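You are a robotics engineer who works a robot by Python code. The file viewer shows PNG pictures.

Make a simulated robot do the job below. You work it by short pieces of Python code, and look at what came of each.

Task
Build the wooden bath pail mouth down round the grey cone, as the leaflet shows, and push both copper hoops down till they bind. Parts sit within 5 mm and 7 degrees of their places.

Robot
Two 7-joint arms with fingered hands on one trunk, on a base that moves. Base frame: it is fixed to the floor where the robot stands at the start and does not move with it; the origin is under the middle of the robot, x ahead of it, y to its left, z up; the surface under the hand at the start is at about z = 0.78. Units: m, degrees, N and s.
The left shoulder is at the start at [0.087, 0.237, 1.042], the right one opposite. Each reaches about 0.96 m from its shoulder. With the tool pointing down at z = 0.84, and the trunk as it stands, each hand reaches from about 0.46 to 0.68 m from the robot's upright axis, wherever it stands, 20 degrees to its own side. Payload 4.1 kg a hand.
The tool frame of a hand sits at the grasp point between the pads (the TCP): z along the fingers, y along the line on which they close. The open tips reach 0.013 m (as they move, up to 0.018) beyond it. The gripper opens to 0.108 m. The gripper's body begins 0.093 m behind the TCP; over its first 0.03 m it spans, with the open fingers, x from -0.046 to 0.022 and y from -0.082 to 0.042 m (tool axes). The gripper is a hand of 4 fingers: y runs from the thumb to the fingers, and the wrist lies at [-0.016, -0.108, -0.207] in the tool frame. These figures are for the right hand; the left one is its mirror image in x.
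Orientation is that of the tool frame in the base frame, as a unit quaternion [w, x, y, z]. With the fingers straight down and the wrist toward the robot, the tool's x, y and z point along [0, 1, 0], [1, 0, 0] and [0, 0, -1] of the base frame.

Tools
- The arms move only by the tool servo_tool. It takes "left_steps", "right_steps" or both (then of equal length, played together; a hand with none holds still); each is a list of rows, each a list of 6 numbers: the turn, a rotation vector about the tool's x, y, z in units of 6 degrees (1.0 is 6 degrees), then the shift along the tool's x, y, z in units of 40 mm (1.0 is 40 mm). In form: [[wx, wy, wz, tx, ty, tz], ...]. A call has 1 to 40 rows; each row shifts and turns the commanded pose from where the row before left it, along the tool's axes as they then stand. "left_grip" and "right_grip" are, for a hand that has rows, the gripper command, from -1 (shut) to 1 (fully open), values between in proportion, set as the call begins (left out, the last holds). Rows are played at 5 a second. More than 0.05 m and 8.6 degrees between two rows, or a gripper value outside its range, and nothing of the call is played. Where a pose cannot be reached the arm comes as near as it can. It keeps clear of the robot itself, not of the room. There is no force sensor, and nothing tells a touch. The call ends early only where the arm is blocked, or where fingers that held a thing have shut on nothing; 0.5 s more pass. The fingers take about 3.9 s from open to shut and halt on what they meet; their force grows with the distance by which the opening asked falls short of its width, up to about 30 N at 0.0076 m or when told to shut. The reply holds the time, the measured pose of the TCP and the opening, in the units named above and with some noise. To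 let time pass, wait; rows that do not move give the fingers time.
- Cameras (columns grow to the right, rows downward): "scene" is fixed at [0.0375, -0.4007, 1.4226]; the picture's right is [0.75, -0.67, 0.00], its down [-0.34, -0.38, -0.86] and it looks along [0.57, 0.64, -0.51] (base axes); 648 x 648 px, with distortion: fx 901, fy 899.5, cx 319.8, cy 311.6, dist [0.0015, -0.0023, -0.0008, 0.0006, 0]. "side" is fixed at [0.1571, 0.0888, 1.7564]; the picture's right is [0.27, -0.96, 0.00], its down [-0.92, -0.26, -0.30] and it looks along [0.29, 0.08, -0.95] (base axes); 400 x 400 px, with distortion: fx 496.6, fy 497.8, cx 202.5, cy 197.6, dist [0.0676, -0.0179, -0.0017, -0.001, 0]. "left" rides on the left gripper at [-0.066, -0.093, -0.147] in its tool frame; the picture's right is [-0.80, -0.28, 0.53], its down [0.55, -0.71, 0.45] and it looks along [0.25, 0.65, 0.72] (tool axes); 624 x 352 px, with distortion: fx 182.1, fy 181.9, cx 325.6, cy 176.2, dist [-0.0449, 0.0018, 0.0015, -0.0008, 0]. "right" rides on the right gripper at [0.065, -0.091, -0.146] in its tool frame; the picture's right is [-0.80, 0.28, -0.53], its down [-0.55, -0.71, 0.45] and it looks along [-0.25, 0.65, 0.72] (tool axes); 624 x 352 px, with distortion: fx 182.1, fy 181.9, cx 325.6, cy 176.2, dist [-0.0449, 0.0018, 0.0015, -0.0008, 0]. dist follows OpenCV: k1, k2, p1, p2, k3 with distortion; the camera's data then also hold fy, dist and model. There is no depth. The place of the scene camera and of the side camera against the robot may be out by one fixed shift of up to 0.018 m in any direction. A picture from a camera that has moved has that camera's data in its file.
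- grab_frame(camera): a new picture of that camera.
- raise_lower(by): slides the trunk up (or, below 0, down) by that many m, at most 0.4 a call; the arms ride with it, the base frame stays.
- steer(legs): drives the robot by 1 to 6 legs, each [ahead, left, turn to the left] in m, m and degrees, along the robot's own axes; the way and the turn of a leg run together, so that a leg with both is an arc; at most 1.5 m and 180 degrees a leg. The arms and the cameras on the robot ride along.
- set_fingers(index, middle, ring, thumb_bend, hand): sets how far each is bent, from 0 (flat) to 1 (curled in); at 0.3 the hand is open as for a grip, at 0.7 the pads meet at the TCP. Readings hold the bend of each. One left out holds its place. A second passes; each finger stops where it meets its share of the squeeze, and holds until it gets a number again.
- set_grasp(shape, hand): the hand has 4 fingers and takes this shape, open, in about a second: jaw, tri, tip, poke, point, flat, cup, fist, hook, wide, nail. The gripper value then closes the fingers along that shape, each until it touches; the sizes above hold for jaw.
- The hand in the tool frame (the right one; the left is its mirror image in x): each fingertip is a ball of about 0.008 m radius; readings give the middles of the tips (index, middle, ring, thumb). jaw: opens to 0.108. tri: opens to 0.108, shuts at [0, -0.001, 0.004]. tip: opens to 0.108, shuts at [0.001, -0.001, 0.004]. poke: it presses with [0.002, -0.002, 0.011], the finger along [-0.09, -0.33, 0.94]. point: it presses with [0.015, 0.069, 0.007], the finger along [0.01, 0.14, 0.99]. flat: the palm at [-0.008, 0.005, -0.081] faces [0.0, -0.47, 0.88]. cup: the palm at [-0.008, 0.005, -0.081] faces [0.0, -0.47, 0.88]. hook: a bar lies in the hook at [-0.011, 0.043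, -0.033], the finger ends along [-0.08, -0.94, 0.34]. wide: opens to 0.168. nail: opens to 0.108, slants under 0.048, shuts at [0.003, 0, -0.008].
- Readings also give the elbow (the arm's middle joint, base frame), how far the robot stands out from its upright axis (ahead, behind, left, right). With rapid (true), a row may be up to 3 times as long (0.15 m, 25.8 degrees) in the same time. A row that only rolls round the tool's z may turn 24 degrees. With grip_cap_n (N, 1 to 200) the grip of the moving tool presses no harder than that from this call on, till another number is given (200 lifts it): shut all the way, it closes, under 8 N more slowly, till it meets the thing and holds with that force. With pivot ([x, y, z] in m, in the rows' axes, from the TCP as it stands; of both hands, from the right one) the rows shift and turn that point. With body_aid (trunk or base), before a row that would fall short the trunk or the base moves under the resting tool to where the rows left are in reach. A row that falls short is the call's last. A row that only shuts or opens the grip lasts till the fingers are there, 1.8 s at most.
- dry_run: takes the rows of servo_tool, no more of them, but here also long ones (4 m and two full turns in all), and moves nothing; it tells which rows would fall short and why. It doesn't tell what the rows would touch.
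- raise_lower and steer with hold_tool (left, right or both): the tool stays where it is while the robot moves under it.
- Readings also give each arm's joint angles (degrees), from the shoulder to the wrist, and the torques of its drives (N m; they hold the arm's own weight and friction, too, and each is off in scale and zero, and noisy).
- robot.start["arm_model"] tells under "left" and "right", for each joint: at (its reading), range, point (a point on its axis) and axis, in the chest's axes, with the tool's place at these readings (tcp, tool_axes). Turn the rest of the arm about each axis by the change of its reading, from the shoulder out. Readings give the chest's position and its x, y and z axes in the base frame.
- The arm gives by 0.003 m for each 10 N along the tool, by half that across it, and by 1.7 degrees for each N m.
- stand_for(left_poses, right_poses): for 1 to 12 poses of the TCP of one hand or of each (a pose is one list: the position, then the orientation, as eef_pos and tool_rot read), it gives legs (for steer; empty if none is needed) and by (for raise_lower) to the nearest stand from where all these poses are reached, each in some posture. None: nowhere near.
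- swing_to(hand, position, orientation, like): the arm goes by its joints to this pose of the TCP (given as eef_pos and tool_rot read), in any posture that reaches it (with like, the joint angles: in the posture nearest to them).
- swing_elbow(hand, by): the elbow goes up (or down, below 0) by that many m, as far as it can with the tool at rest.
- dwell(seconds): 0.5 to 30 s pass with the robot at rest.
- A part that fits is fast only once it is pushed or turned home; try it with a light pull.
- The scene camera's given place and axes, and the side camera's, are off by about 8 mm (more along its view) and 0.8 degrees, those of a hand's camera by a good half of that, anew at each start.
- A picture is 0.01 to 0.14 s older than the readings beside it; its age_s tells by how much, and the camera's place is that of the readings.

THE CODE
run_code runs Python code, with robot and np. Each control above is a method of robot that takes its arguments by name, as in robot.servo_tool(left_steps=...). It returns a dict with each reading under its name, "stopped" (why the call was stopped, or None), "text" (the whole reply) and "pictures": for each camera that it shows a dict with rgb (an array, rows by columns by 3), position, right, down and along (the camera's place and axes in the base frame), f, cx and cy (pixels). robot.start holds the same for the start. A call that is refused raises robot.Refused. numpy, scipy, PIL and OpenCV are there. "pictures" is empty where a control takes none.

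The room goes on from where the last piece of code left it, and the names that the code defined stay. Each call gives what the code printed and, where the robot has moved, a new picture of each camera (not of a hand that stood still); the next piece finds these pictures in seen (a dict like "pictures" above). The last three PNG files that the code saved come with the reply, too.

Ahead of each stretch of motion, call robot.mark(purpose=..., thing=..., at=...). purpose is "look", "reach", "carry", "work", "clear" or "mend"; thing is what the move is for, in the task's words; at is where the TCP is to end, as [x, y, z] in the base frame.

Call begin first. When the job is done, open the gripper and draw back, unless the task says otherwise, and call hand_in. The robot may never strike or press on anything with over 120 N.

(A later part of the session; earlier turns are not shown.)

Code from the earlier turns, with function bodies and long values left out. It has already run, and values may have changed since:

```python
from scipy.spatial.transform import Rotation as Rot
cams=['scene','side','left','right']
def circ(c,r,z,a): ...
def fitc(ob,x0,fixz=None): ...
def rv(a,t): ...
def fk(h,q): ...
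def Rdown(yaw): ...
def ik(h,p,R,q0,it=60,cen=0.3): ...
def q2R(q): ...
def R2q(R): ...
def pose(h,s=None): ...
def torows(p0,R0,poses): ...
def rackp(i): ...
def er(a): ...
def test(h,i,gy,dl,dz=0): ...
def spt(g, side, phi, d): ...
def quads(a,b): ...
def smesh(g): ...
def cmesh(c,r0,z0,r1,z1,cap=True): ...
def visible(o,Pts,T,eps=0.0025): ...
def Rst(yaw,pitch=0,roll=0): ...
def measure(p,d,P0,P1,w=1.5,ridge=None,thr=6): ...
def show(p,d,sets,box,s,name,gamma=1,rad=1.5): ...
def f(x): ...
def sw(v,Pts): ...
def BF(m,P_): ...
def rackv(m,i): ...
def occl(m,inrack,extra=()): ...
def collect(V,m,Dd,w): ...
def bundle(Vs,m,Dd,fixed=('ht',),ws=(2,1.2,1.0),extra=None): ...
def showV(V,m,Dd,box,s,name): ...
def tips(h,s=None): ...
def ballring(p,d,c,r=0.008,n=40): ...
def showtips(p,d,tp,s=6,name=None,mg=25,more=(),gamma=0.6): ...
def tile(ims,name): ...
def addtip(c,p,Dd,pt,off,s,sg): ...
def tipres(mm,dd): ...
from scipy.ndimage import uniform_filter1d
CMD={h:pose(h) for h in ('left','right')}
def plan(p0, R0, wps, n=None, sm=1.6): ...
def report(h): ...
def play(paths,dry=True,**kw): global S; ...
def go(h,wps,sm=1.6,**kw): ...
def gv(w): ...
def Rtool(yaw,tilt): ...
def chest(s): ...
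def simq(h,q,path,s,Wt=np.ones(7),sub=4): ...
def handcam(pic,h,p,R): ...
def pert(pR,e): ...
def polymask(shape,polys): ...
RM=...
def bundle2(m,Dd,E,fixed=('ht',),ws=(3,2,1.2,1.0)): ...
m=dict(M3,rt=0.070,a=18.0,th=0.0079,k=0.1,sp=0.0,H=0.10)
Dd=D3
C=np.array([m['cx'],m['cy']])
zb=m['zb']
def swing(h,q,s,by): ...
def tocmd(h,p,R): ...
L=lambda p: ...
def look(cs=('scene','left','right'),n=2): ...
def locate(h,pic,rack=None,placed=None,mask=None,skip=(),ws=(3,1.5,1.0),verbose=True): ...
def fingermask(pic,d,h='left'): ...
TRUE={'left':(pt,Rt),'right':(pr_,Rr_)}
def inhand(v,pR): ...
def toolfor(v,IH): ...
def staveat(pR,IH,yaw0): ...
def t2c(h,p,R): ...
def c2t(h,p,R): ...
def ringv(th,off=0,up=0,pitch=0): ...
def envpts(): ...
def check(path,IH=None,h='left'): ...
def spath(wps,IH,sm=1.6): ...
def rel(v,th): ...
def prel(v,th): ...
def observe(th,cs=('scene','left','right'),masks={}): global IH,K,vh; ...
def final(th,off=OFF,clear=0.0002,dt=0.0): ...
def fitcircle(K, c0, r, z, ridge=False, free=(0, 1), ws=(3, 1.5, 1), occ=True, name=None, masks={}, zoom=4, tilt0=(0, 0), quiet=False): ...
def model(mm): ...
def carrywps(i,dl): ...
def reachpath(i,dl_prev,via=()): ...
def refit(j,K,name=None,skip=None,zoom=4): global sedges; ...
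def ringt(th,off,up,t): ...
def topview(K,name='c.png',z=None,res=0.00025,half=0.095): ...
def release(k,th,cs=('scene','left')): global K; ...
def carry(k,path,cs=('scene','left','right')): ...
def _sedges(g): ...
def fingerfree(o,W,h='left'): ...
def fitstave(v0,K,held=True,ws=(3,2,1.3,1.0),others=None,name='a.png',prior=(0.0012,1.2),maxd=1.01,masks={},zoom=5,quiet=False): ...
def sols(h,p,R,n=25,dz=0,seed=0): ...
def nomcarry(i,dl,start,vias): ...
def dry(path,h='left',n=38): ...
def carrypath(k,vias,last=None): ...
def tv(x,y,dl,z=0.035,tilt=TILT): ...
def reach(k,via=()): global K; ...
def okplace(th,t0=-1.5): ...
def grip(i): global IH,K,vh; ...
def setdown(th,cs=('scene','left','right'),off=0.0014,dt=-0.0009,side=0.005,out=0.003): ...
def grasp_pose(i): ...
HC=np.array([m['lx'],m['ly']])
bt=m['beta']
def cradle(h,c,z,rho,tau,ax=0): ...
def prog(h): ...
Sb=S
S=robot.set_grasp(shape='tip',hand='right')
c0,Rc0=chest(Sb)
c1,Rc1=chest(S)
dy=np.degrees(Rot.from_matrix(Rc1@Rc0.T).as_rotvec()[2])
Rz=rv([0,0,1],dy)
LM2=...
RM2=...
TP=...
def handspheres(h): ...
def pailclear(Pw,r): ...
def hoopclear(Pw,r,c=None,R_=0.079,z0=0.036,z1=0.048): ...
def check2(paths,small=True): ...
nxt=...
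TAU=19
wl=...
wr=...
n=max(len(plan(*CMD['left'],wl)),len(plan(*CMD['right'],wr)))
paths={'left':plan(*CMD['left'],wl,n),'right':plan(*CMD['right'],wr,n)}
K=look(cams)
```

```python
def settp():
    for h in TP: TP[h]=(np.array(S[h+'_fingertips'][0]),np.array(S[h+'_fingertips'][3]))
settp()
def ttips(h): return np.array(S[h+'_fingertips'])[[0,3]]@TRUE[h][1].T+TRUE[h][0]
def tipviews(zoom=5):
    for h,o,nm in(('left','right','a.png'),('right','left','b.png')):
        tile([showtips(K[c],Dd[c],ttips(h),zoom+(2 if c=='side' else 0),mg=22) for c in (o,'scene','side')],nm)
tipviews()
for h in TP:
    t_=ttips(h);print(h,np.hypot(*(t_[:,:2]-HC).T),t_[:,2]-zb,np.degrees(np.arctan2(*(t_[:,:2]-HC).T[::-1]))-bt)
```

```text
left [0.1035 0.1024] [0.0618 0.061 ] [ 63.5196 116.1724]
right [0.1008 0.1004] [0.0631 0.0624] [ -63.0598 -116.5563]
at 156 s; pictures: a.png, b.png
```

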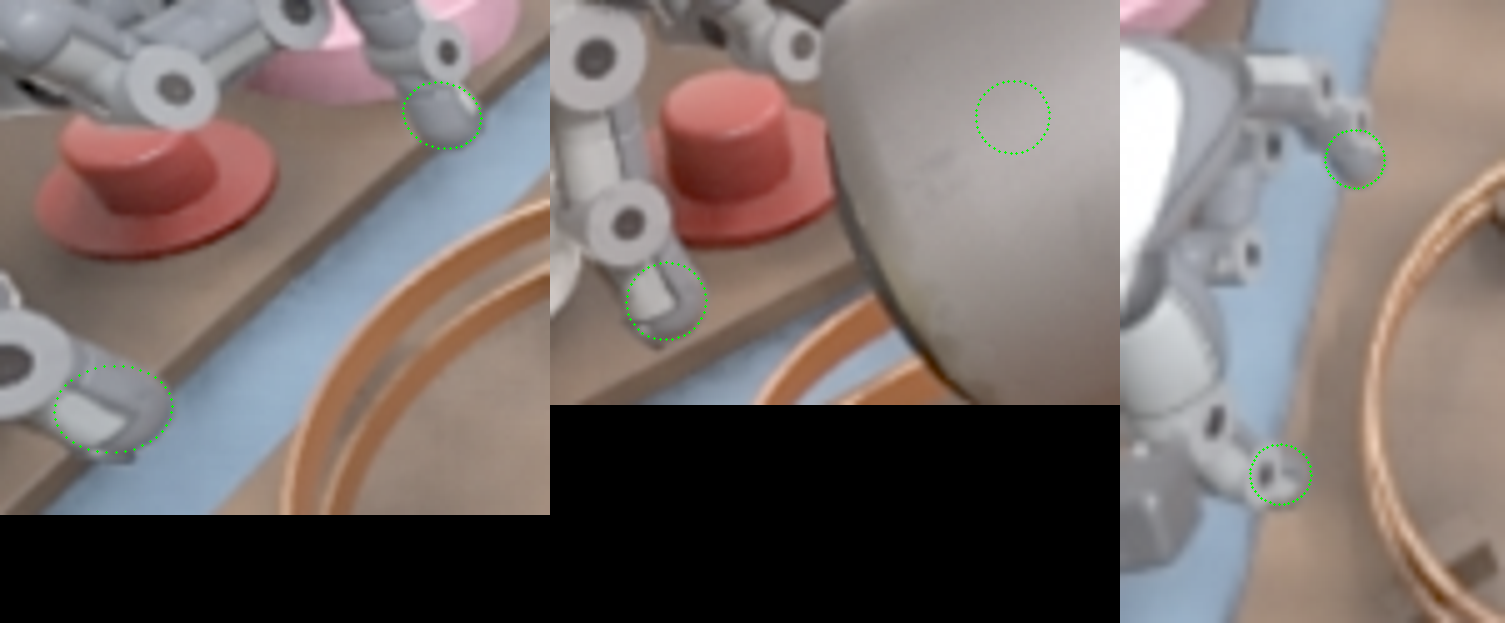

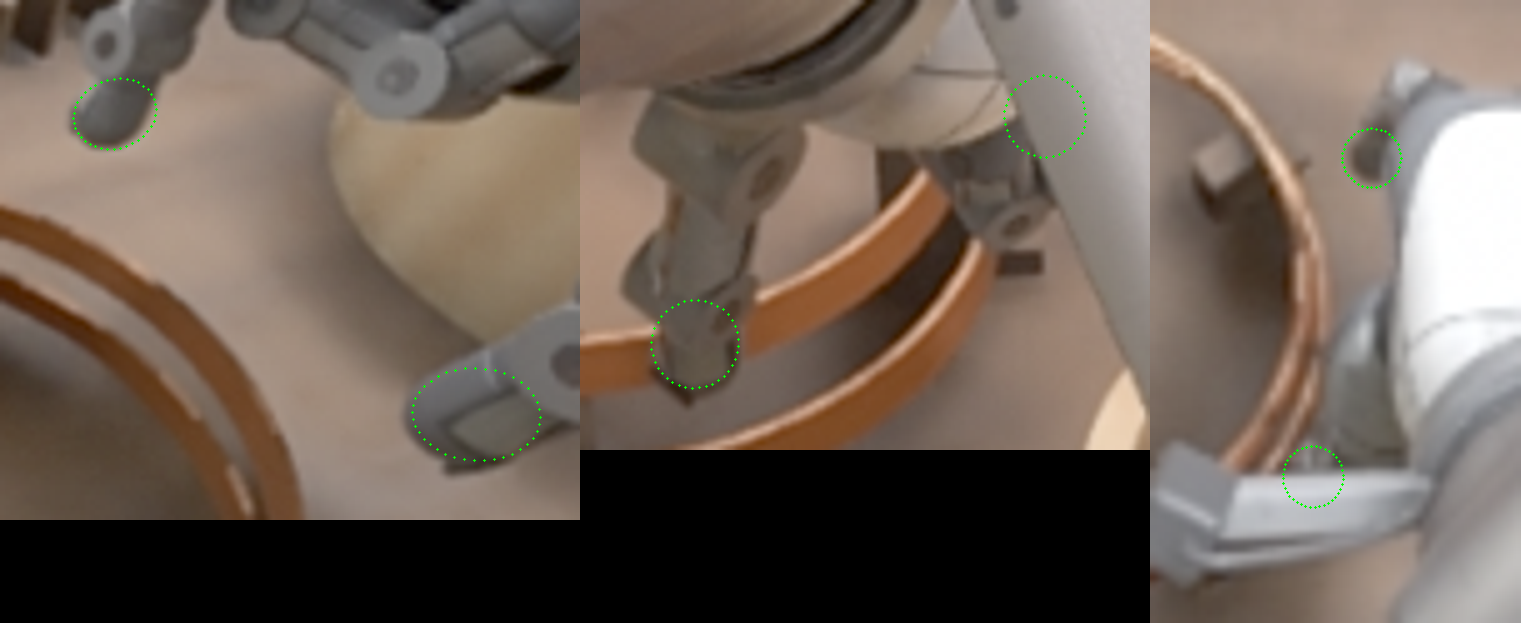

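```python
HH=('left','right')
def setofs():
    global OFS
    OFS={h:(TRUE[h][0]-CMD[h][0]-([0,0,0.0006] if h=='right' else 0),CMD[h][1]@TRUE[h][1].T) for h in HH}
def crcmd(h,x):
    p,R=cradle(h,x[:2],zb+x[2],x[3],x[4]);return p-OFS[h][0],OFS[h][1]@R
def plan2(x0,wps,sm=1.6):
    # state: hoop centre x,y, height of the tips over the board, radius of the tips, lean of the hands
    K_=20;Z=[np.array(x0,float)];x0=Z[0]
    for x,v in wps:
        x=np.array(x,float);T_=max(np.linalg.norm((x-x0)[:4])/v,abs(x[4]-x0[4])/2.5,0.05);N=int(np.ceil(T_*K_));Z+=list(x0+(x-x0)*np.arange(1,N+1)[:,None]/N);x0=x
    k=int(sm*K_)//2*2+1;Z=uniform_filter1d(np.pad(np.array(Z),((k//2,k//2),(0,0)),mode='edge'),k,axis=0,mode='nearest')
    n=int(np.ceil((len(Z)-1)/K_));tt=np.arange(1,n+1)/n*(len(Z)-1)
    return np.stack([np.interp(tt,np.arange(len(Z)),Z[:,j]) for j in range(5)],1)
LOG=[]
def go2(wps,sm=1.6,**kw):
    global XS
    Z=plan2(XS,wps,sm);paths={h:[crcmd(h,x) for x in Z] for h in HH}
    try: play(paths,**kw)
    finally: LOG.append(S)
    XS=Z[-1];print('torques',S['left_joint torques'],S['right_joint torques'])
setofs();XS=np.r_[HC,0.0615,0.102,TAU]
go2([(np.r_[HC,0.025,0.0995,TAU],0.014),(np.r_[HC,0.0165,0.098,TAU],0.007)])
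K=look(cams)
for h in CMD: TRUE[h]=locate(h,K[h])
def tipinfo(c=HC):
    for h in TP:
        t_=ttips(h);print(h,'r',np.hypot(*(t_[:,:2]-c).T),'z',t_[:,2]-zb,'az',np.degrees(np.arctan2(*(t_[:,:2]-c).T[::-1]))-bt)
tipinfo();tipviews()
```

```text
left t 157.3 stop None p [0.402  0.3263 0.811 ] err mm [-0.8  0.8 -2. ] deg [-0.01  0.11  0.12] w 0.0758 
  q [95.3, 80.4, -118.7, 133.9, 28.1, -42.0, 121.3] tips [[0.0003, 0.0458, 0.0039], [0.0094, -0.0042, -0.0508], [0.0276, -0.0076, -0.0593], [0.0045, -0.0454, 0.0033]] chest [-0.1749, 0.1033, 1.033]
right t 157.3 stop None p [0.4186 0.1547 0.8127] err mm [1.  0.4 0.8] deg [ 0.1   0.34 -0.5 ] w 0.0764 
  q [60.1, 29.3, -42.8, 105.0, -138.2, 86.5, -108.2] tips [[0.0007, 0.046, 0.0039], [-0.0101, -0.0043, -0.0507], [-0.0272, -0.0084, -0.0596], [-0.0048, -0.0444, 0.0029]] chest [-0.1749, 0.1033, 1.033]
torques [15.48, 2.71, 7.19, 1.52, -1.26, 0.08, 0.01] [21.47, 3.85, 8.51, 3.1, 0.08, -0.61, 0.5]
locate left 242 0.12 vs reading mm [ 0.1 -1.1  0.6] sd [0.1 0.1 0.2] vs cmd mm [-0.7 -0.3 -1.4] deg [-0.04  0.25  0.12]
locate right 249 0.1 vs reading mm [-1.3  0.2  1.1] sd [0.1 0.1 0.2] vs cmd mm [-0.3  0.6  1.9] deg [ 0.04  0.42 -0.45]
left r [0.0977 0.0978] z [0.0156 0.0159] az [ 62.0372 117.7043]
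right r [0.0972 0.0982] z [0.018  0.0186] az [ -63.0556 -118.2913]
at 157 s; pictures: scene, right, left, side, a.png, b.png
```

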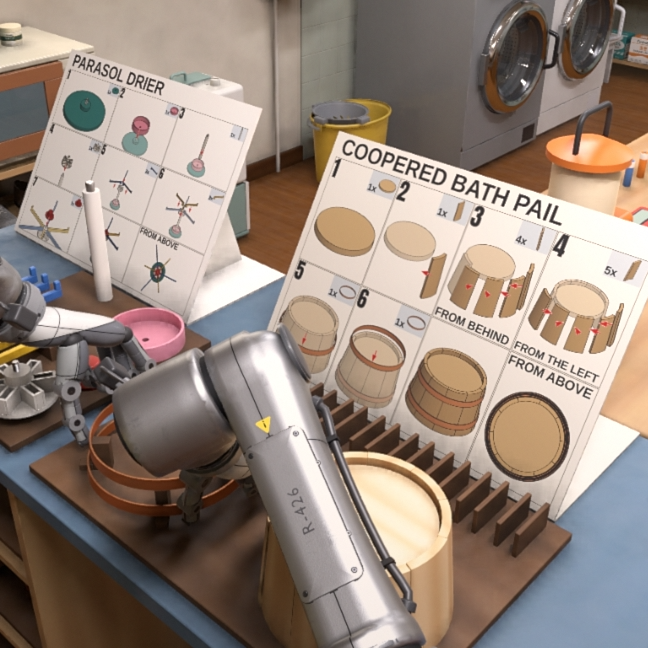

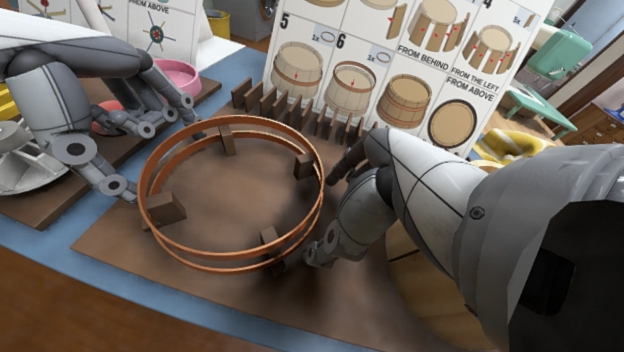

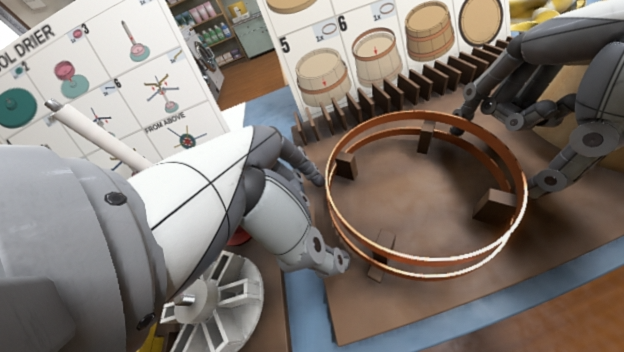

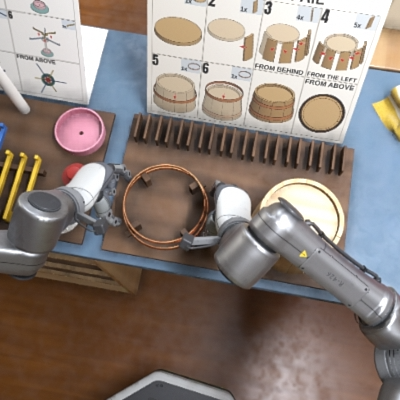

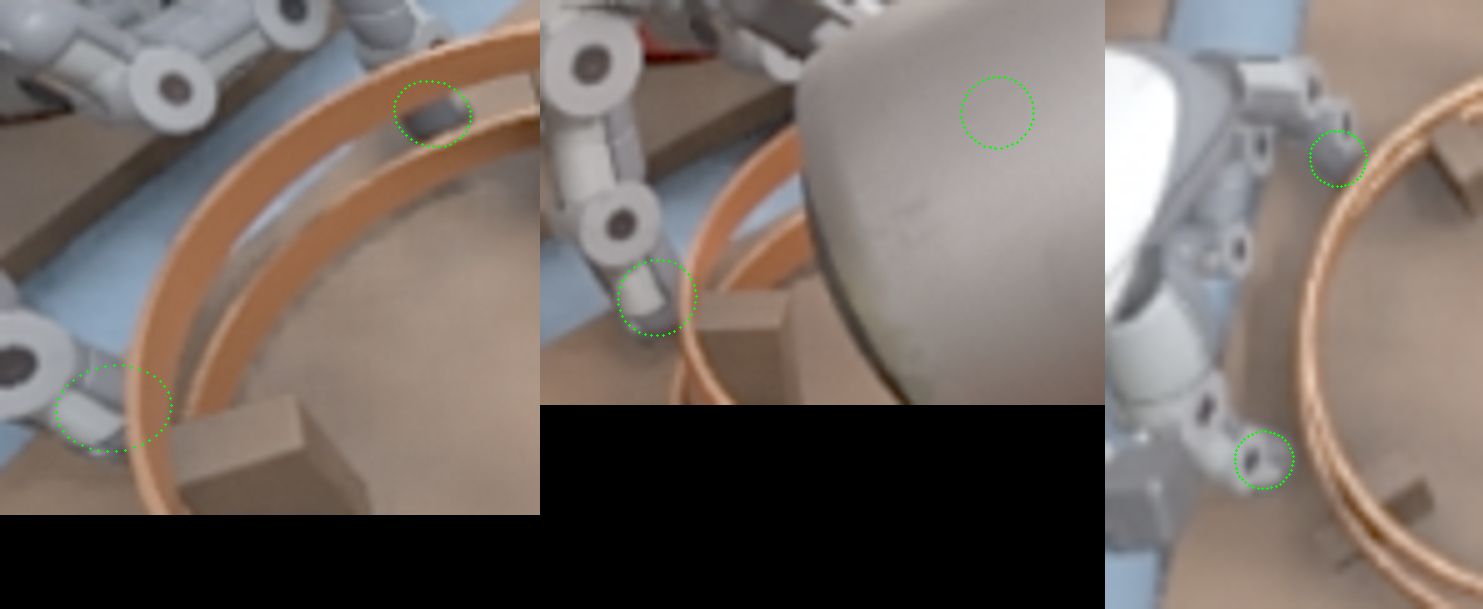

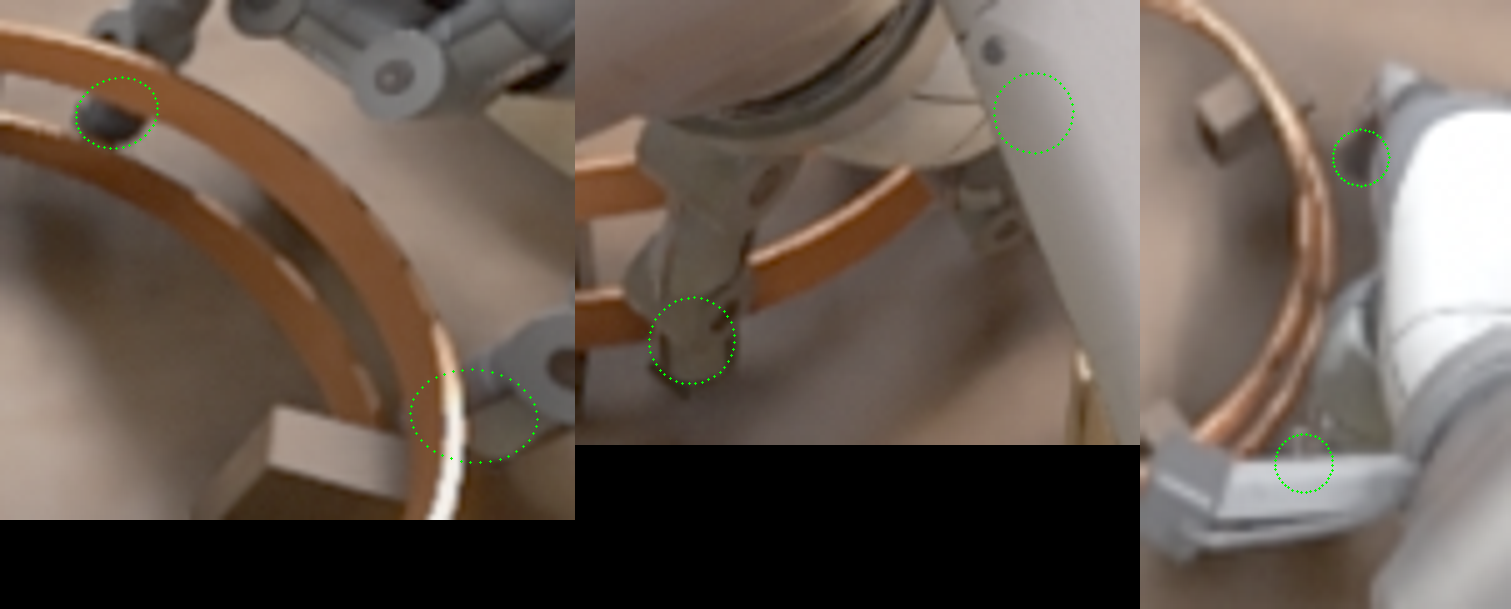

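```python
setofs()
go2([(np.r_[HC,0.015,0.095,TAU],0.003),(np.r_[HC,0.015,0.088,TAU],0.002)])
K=look(cams)
for h in CMD: TRUE[h]=locate(h,K[h],skip=['hl','hlo','hli'])
tipinfo()
KH={c:K[c] for c in HH}
xl=fitcircle(KH,HC,m['rl'],zb+m['hl'],True,(0,1,3,4,5),name='a.png');xs=fitcircle(KH,HC,m['rs'],zb+m['hs'],True,(0,1,3,4,5))
```

```text
left t 159.2 stop None p [0.4025 0.316  0.8088] err mm [-1.2  1.7 -3.5] deg [ 0.05  0.31 -0.05] w 0.0776 
  q [94.9, 79.0, -118.0, 134.0, 28.0, -43.3, 122.2] tips [[0.0007, 0.046, 0.0041], [0.0094, -0.0042, -0.0508], [0.0276, -0.0076, -0.0593], [0.0052, -0.0472, 0.0015]] chest [-0.1749, 0.1033, 1.033]
right t 159.2 stop None p [0.4178 0.1641 0.8092] err mm [ 0.1 -1.3  0. ] deg [ 0.1   0.3  -0.27] w 0.0774 
  q [60.4, 28.3, -43.5, 104.5, -139.0, 86.1, -107.7] tips [[-0.001, 0.0453, 0.0041], [-0.0101, -0.0043, -0.0507], [-0.0272, -0.0084, -0.0596], [-0.0054, -0.0466, 0.0031]] chest [-0.1749, 0.1033, 1.033]
torques [16.38, 0.59, 7.91, 3.9, -1.26, 1.08, 0.21] [22.73, 1.46, 8.57, 4.21, 0.49, -1.58, 0.71]
locate left 129 0.13 vs reading mm [0.6 0.  1.4] sd [0.1 0.1 0.2] vs cmd mm [-0.6  1.7 -2.1] deg [-0.07  0.36  0.  ]
locate right 138 0.11 vs reading mm [-0.8  0.4  1.9] sd [0.1 0.2 0.3] vs cmd mm [-0.7 -1.   1.9] deg [ 0.08  0.37 -0.37]
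left r [0.0901 0.0916] z [0.014  0.0159] az [ 59.2273 121.0434]
right r [0.0899 0.0911] z [0.0149 0.0152] az [ -60.7235 -121.8377]
circle [ 0.4108  0.2407  0.083   0.8121 -0.2382 -0.0737] moved [ 0.2  0.4  0.   0.3 -0.2 -0.1] {'left': 70, 'right': 82}
circle [ 0.4106  0.2403  0.0776  0.8395 -0.0033 -0.1249] moved [ 0.  -0.   0.  -0.3 -0.  -0.1] {'left': 82, 'right': 98}
at 159 s; pictures: scene, right, left, side, a.png
```

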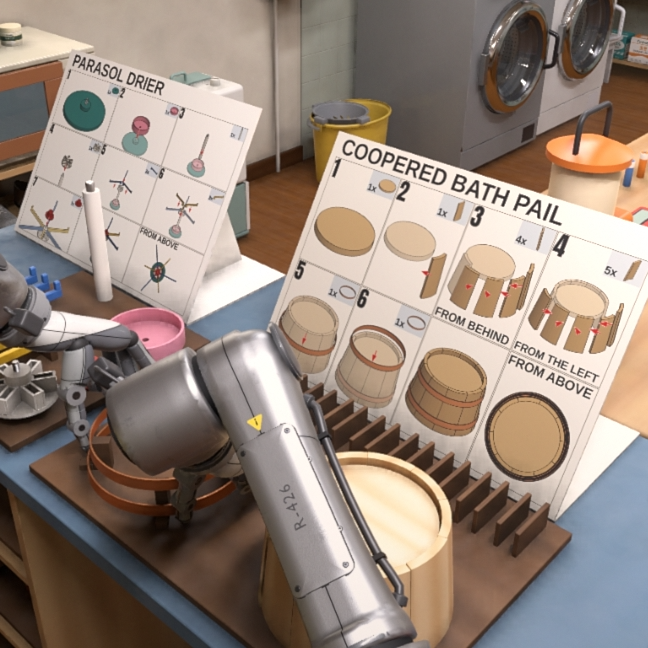

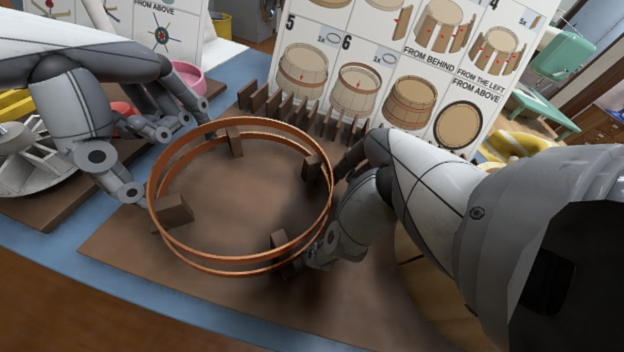

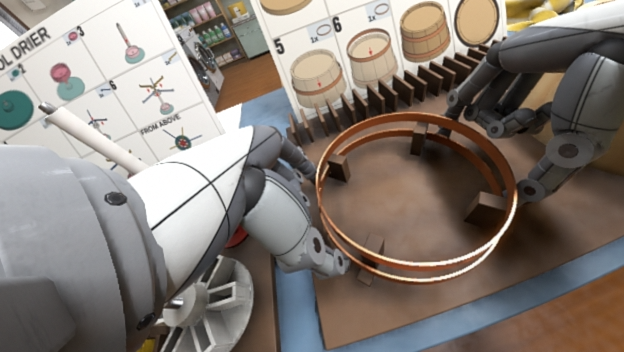

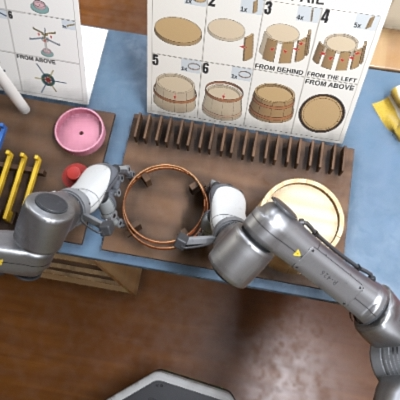

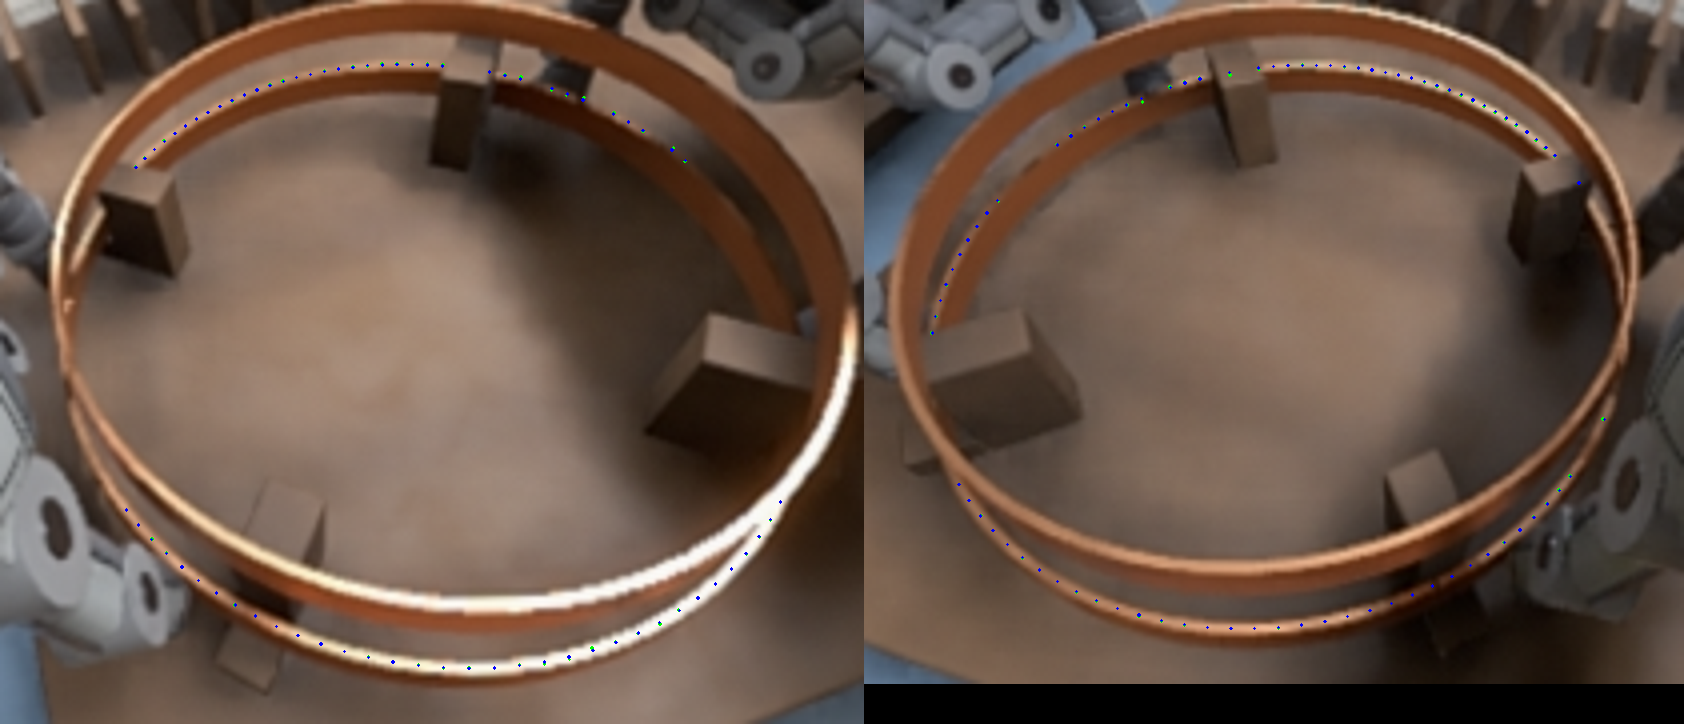

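```python
def force(h,s1,s0):
    c,Rc=chest(s1);x,R,ps,ax=fk(h,s1[h+'_joint angles']);J=Rc@np.cross(ax,x-ps).T;d=np.array(s1[h+'_joint torques'])-s0[h+'_joint torques'];w=1/np.array([1,1,0.7,0.7,0.2,0.2,0.15])
    return np.linalg.lstsq(J.T*w[:,None],d*w,rcond=None)[0].round(1)
print([force(h,LOG[-1],LOG[-2]) for h in HH])
robot.mark(purpose='carry',thing='large copper hoop',at=L(cradle('left',C,zb+0.022,0.091,TAU)[0]))
go2([(np.r_[HC-[0.0002,0.0004],0.028,0.088,TAU],0.004)])
print([force(h,LOG[-1],LOG[-3]) for h in HH])
def hoops(dz,r=None,x0=None,name='a.png',cs=HH,skip=['hl','hlo','hli']):
    global K,KH
    K=look(cs)
    for h in HH: TRUE[h]=locate(h,K[h],skip=skip)
    x0=xl if x0 is None else x0
    return fitcircle(K,x0[:2],x0[2],x0[3]+dz,True,(0,1,3,4,5),name=name,tilt0=x0[4:])
xl=hoops(0.013);xs=fitcircle(K,HC,m['rs'],zb+m['hs'],True,(0,1,3,4,5));print((xl-xs)[[0,1,3]]*1e3);tipinfo(xl[:2])
```

```text
[array([-2.2, -3.9,  0.4]), array([-0.3,  4.6,  0.9])]
left t 160.7 stop None p [0.4021 0.3134 0.8247] err mm [-1.4 -0.5 -0.6] deg [-0.09  0.03  0.33] w 0.0712 
  q [96.7, 79.7, -117.6, 135.1, 30.3, -44.1, 121.5] tips [[0.0011, 0.042, 0.0043], [0.0088, -0.0033, -0.0585], [0.0275, -0.006, -0.0668], [0.0045, -0.0428, 0.0032]] chest [-0.175, 0.103, 1.033]
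right t 160.7 stop None p [0.4178 0.1636 0.8219] err mm [ 0.3 -1.4 -0.3] deg [0.1  0.08 0.03] w 0.0699 
  q [61.5, 28.6, -43.0, 104.8, -138.0, 86.8, -107.7] tips [[-0.0009, 0.041, 0.0038], [-0.009, -0.003, -0.06], [-0.0265, -0.0068, -0.0678], [-0.0038, -0.0411, 0.0028]] chest [-0.175, 0.103, 1.033]
torques [15.53, 1.27, 6.91, 1.69, -0.99, 0.21, 0.04] [22.83, 2.02, 8.43, 3.15, 0.23, -1.36, 0.49]
[array([ 1. , -1.5, -2.4]), array([0.6, 3.6, 0. ])]
locate left 125 0.11 vs reading mm [ 0.1  0.3 -0.2] sd [0.1 0.1 0.2] vs cmd mm [-1.3 -0.2 -0.8] deg [-0.12  0.06  0.34]
locate right 132 0.13 vs reading mm [-1.1 -0.3  1.7] sd [0.1 0.2 0.3] vs cmd mm [-0.8 -1.8  1.5] deg [ 0.05  0.17 -0.03]
circle [ 0.411   0.243   0.083   0.8197 -1.3517 -4.0505] moved [ 0.2  2.4  0.  -5.4 -1.1 -4. ] {'left': 36, 'right': 48}
circle [ 0.4106  0.2403  0.0776  0.8395  0.0215 -0.2101] moved [ 0.   0.   0.  -0.3  0.  -0.2] {'left': 86, 'right': 97}
[  0.3658   2.7354 -19.8203]
left r [0.0833 0.0849] z [0.0282 0.0286] az [ 61.024  121.6244]
right r [0.0904 0.0914] z [0.0279 0.0283] az [ -64.686  -118.4018]
at 161 s; pictures: scene, right, left, side, a.png
```

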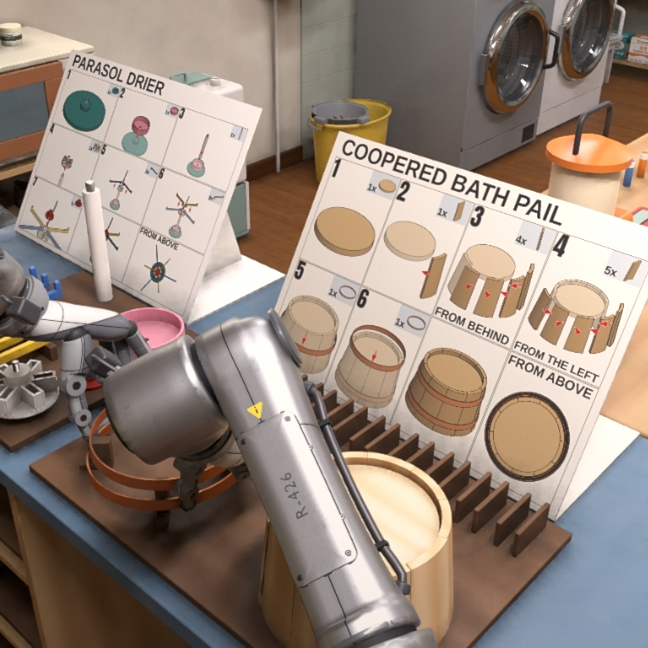

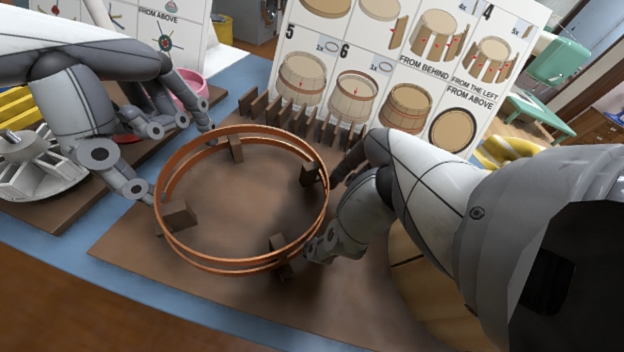

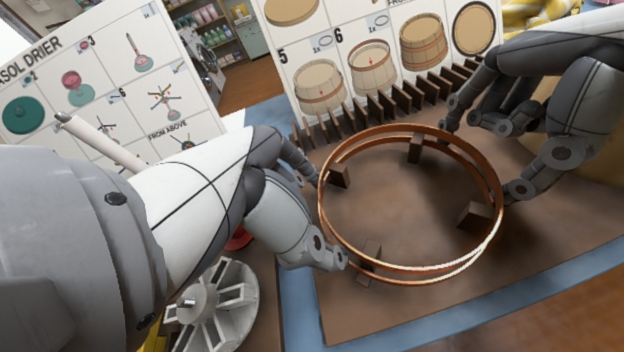

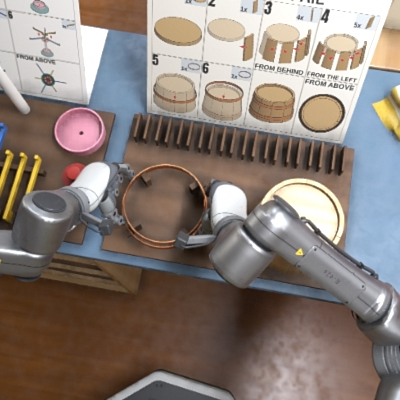

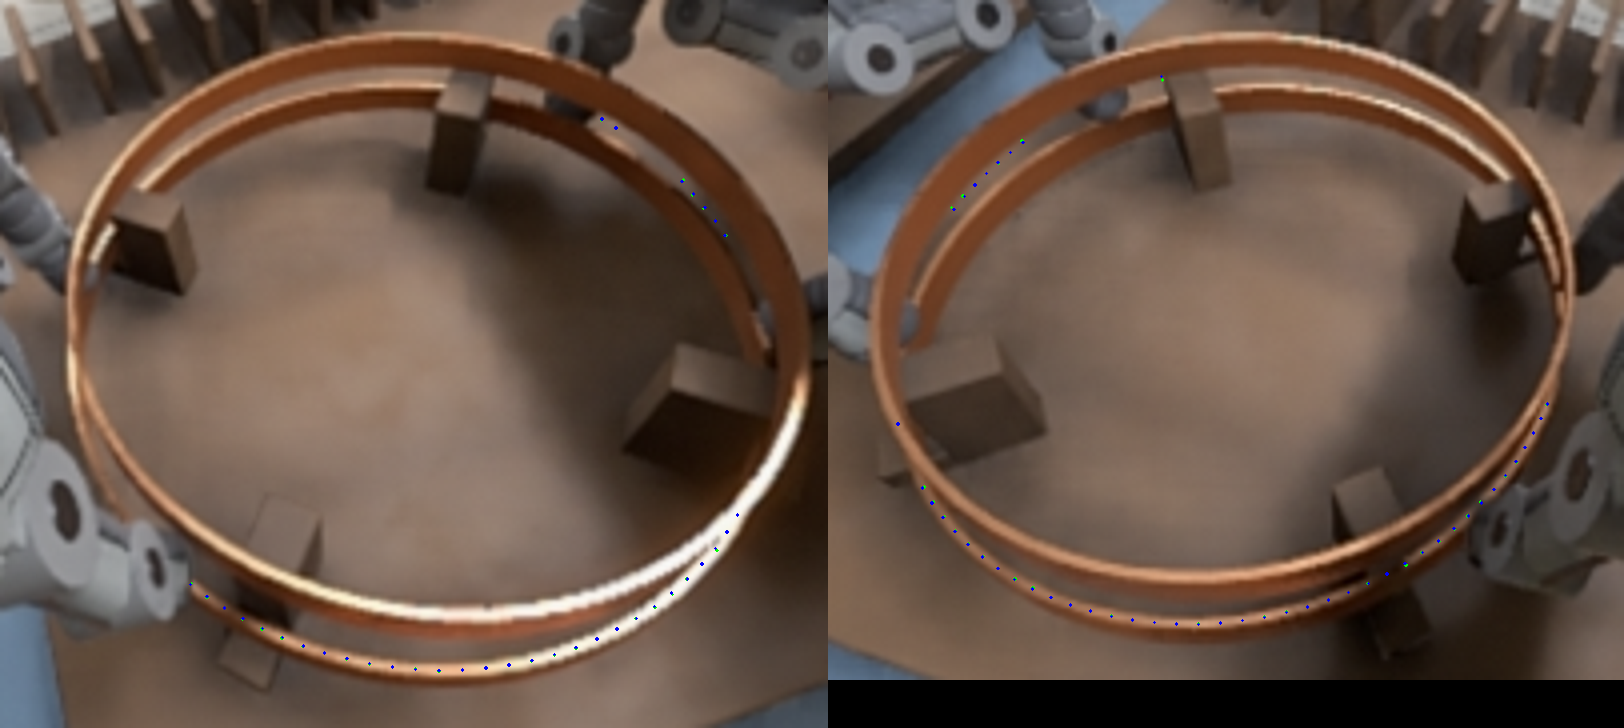

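```python
for dz in (0,0.003): x_=fitcircle(K,HC,m['rl'],zb+m['hl']+dz,True,(0,1,3,4,5),name='a.png',ws=(4,3,1.5,1))
xl=x_;tipinfo(xl[:2]);print(S['text'])
tile([showtips(K['left'],Dd['left'],ttips('right'),7,mg=22),showtips(K['right'],Dd['right'],ttips('left'),7,mg=22)],'b.png')
```

```text
circle [ 0.4112  0.2429  0.083   0.8146 -2.5826 -0.5774] moved [ 0.6  2.6  0.   2.8 -2.6 -0.6] {'left': 61, 'right': 89}
circle [ 0.4112  0.2429  0.083   0.8146 -2.5875 -0.5628] moved [ 0.6  2.6  0.  -0.2 -2.6 -0.6] {'left': 61, 'right': 89}
left r [0.0834 0.0852] z [0.0282 0.0286] az [ 61.2175 121.6802]
right r [0.0902 0.0913] z [0.0279 0.0283] az [ -64.7577 -118.5781]
clock: 160.7
left_eef_pos: [0.4021, 0.3134, 0.8247]
left_tool_rot: [0.124, 0.643, 0.748, -0.11]
left_width: 0.0712
left_shape: tip
left_bend: [0.44, 0.98, 0.99, 0.42]
left_fingertips: [[0.0011, 0.042, 0.0043], [0.0088, -0.0033, -0.0585], [0.0275, -0.006, -0.0668], [0.0045, -0.0428, 0.0032]]
left_joint angles: [96.7, 79.7, -117.6, 135.1, 30.3, -44.1, 121.5]
left_joint torques: [15.53, 1.27, 6.91, 1.69, -0.99, 0.21, 0.04]
left_elbow: [0.1172, 0.6403, 1.1618]
right_eef_pos: [0.4178, 0.1636, 0.8219]
right_tool_rot: [-0.121, 0.681, 0.714, 0.113]
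right_width: 0.0699
right_shape: tip
right_bend: [0.45, 0.99, 1.0, 0.42]
right_fingertips: [[-0.0009, 0.041, 0.0038], [-0.009, -0.003, -0.06], [-0.0265, -0.0068, -0.0678], [-0.0038, -0.0411, 0.0028]]
right_joint angles: [61.5, 28.6, -43.0, 104.8, -138.0, 86.8, -107.7]
right_joint torques: [22.83, 2.02, 8.43, 3.15, 0.23, -1.36, 0.49]
right_elbow: [0.2531, -0.2345, 0.9055]
left joints allow a turn about the tool's z of: [360.0, -140.0]
right joints allow a turn about the tool's z of: [300.0, -50.0]
trunk travel left (down, up): [-0.541, 0.399]
robot x, y, heading: [-0.1762, 0.0992, -0.2]
stands out: [0.656, 0.289, 0.625, 0.409]
chest position: [-0.175, 0.103, 1.033]
chest axes: [[1.0, -0.0051, -0.004], [0.0051, 1.0, -0.0009], [0.004, 0.0009, 1.0]]
at 161 s; pictures: a.png, b.png
```

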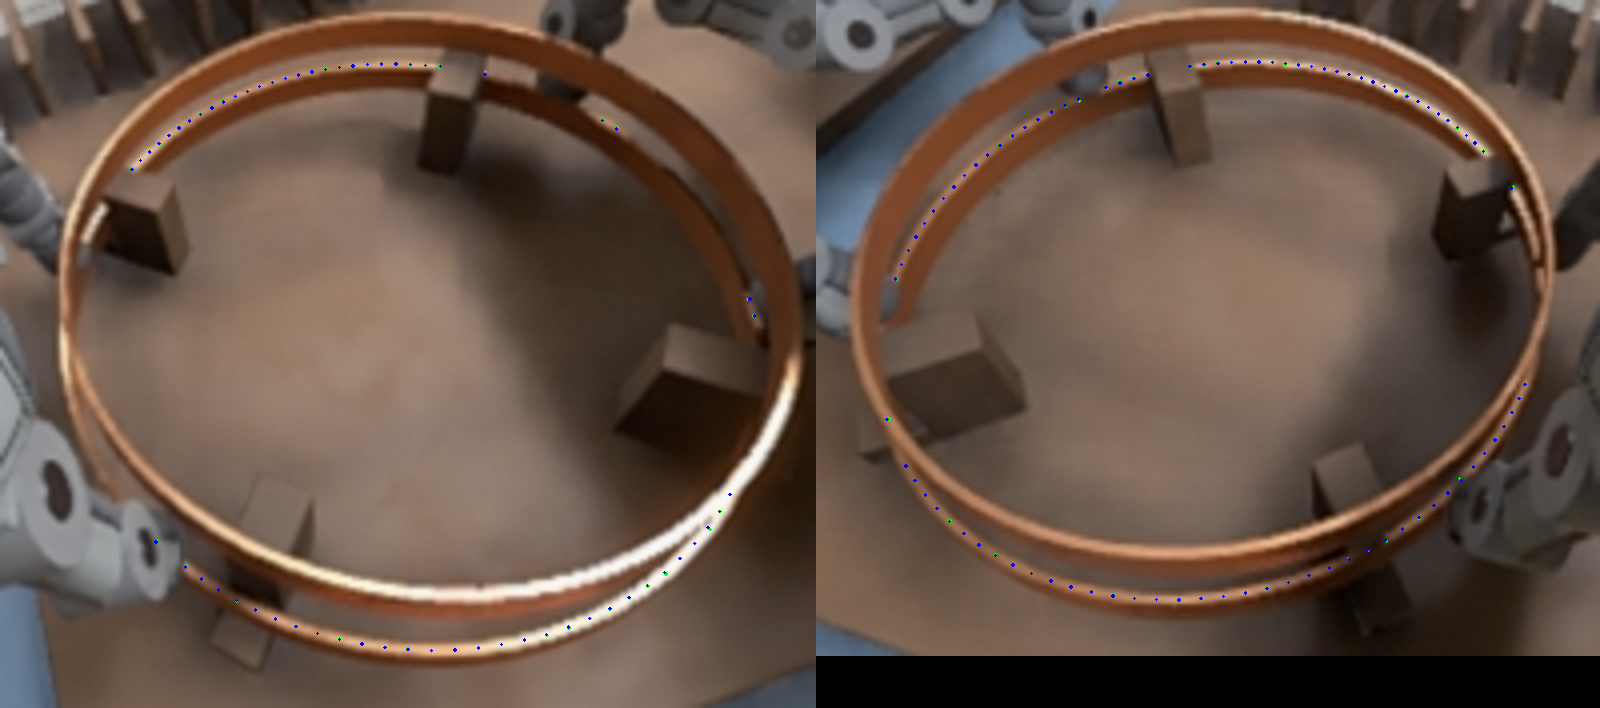

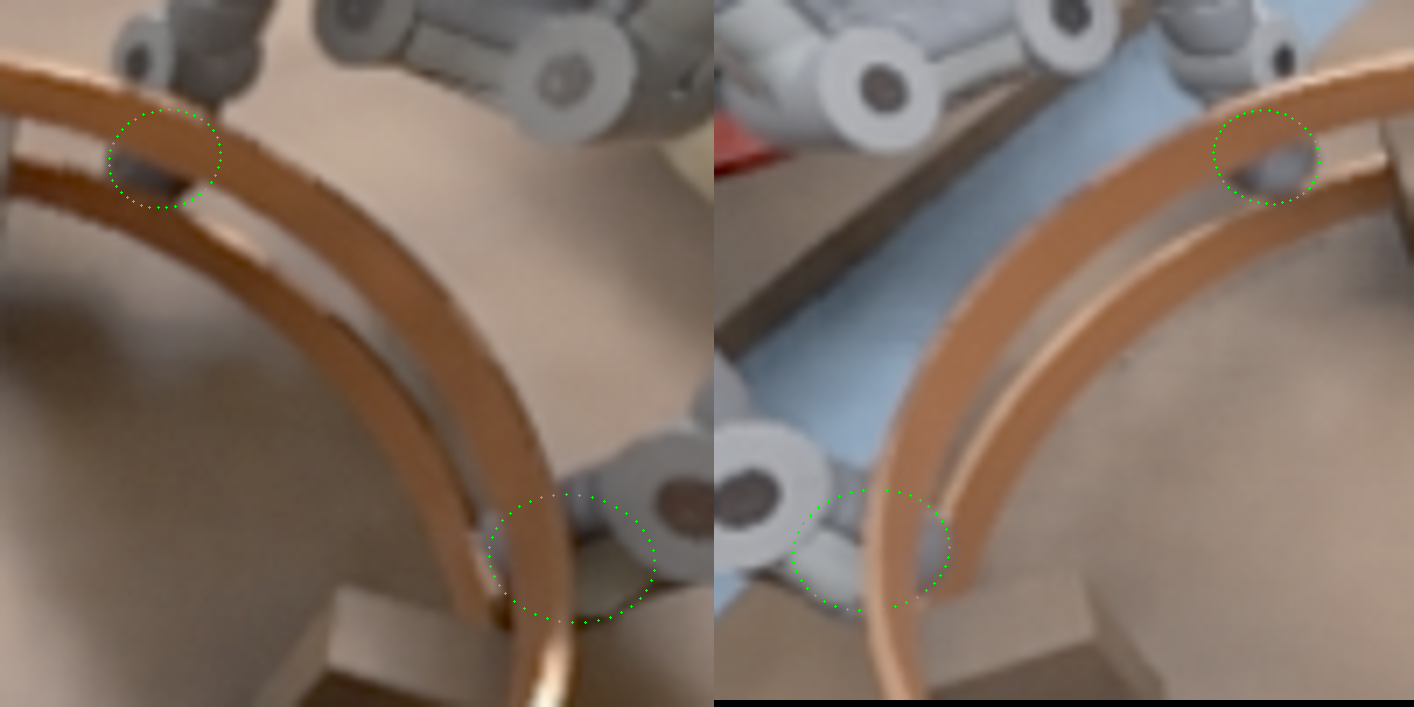

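```python
robot.mark(purpose='mend',thing='large copper hoop',at=L(cradle('left',HC,zb+0.014,0.091,TAU)[0]))
TP={'left':(np.array([0.0003,0.0488,0.0039]),np.array([0.0049,-0.0486,0.003])),'right':(np.array([0.0007,0.049,0.0039]),np.array([-0.0052,-0.048,0.0029]))}
Zl=plan2(XS+[0,0,0,0.0015,0],[(np.r_[HC,0.029,0.101,TAU],0.005),(np.r_[HC,0.015,0.101,TAU],0.005)])
Zr=plan2(XS+[0,0,0,0.0015,0],[(np.r_[HC,0.021,0.091,TAU],0.004),(np.r_[HC,0.019,0.097,TAU],0.004),(np.r_[HC,0.015,0.097,TAU],0.003)])
n=max(len(Zl),len(Zr));Zl=np.pad(Zl,((0,n-len(Zl)),(0,0)),mode='edge');Zr=np.pad(Zr,((0,n-len(Zr)),(0,0)),mode='edge')
play({'left':[crcmd('left',x) for x in Zl],'right':[crcmd('right',x) for x in Zr]},left_grip=gv(0.082),right_grip=gv(0.082),grip_cap_n=5);S0=S
xl=hoops(0,x0=np.r_[xl[:3],zb+m['hl'],0,0]);xs=fitcircle(K,HC,m['rs'],zb+m['hs'],True,(0,1,3,4,5));tipinfo(xl[:2])
```

```text
left t 162.3 stop None p [0.4011 0.3275 0.8105] err mm [-1.4  0.2 -1.7] deg [-0.11  0.32  0.19] w 0.084 
  q [93.9, 80.8, -117.4, 134.0, 27.8, -42.6, 121.1] tips [[0.0, 0.0481, 0.0042], [0.0093, -0.0045, -0.0504], [0.0272, -0.0064, -0.0598], [0.0071, -0.0487, 0.003]] chest [-0.1748, 0.1034, 1.033]
right t 162.3 stop None p [0.42   0.1577 0.81  ] err mm [1.2 0.5 0.8] deg [ 0.2  -0.02 -0.08] w 0.0811 
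  q [60.2, 29.4, -43.5, 105.0, -138.4, 85.2, -108.0] tips [[0.0002, 0.0481, 0.0041], [-0.01, -0.0043, -0.0504], [-0.0276, -0.0074, -0.0595], [-0.0049, -0.0486, 0.0034]] chest [-0.1748, 0.1034, 1.033]
locate left 139 0.1 vs reading mm [1.3 0.8 0.5] sd [0.1 0.1 0.2] vs cmd mm [-0.1  1.  -1.1] deg [-0.15  0.4   0.17]
locate right 146 0.12 vs reading mm [-1.6  1.7  2.3] sd [0.1 0.1 0.3] vs cmd mm [-0.5  2.2  3.1] deg [ 0.2   0.19 -0.12]
circle [ 0.4106  0.2441  0.083   0.812   0.0664 -0.1313] moved [-0.6  1.2  0.   0.2  0.1 -0.1] {'left': 83, 'right': 83}
circle [0.4105 0.2402 0.0776 0.8398 0.0237 0.0187] moved [-0.1 -0.1  0.  -0.   0.   0. ] {'left': 96, 'right': 106}
left r [0.0983 0.1005] z [0.015  0.0147] az [ 60.5098 118.9488]
right r [0.0983 0.0991] z [0.0166 0.0162] az [ -61.2286 -119.98  ]
at 162 s; pictures: scene, right, left, side, a.png
```

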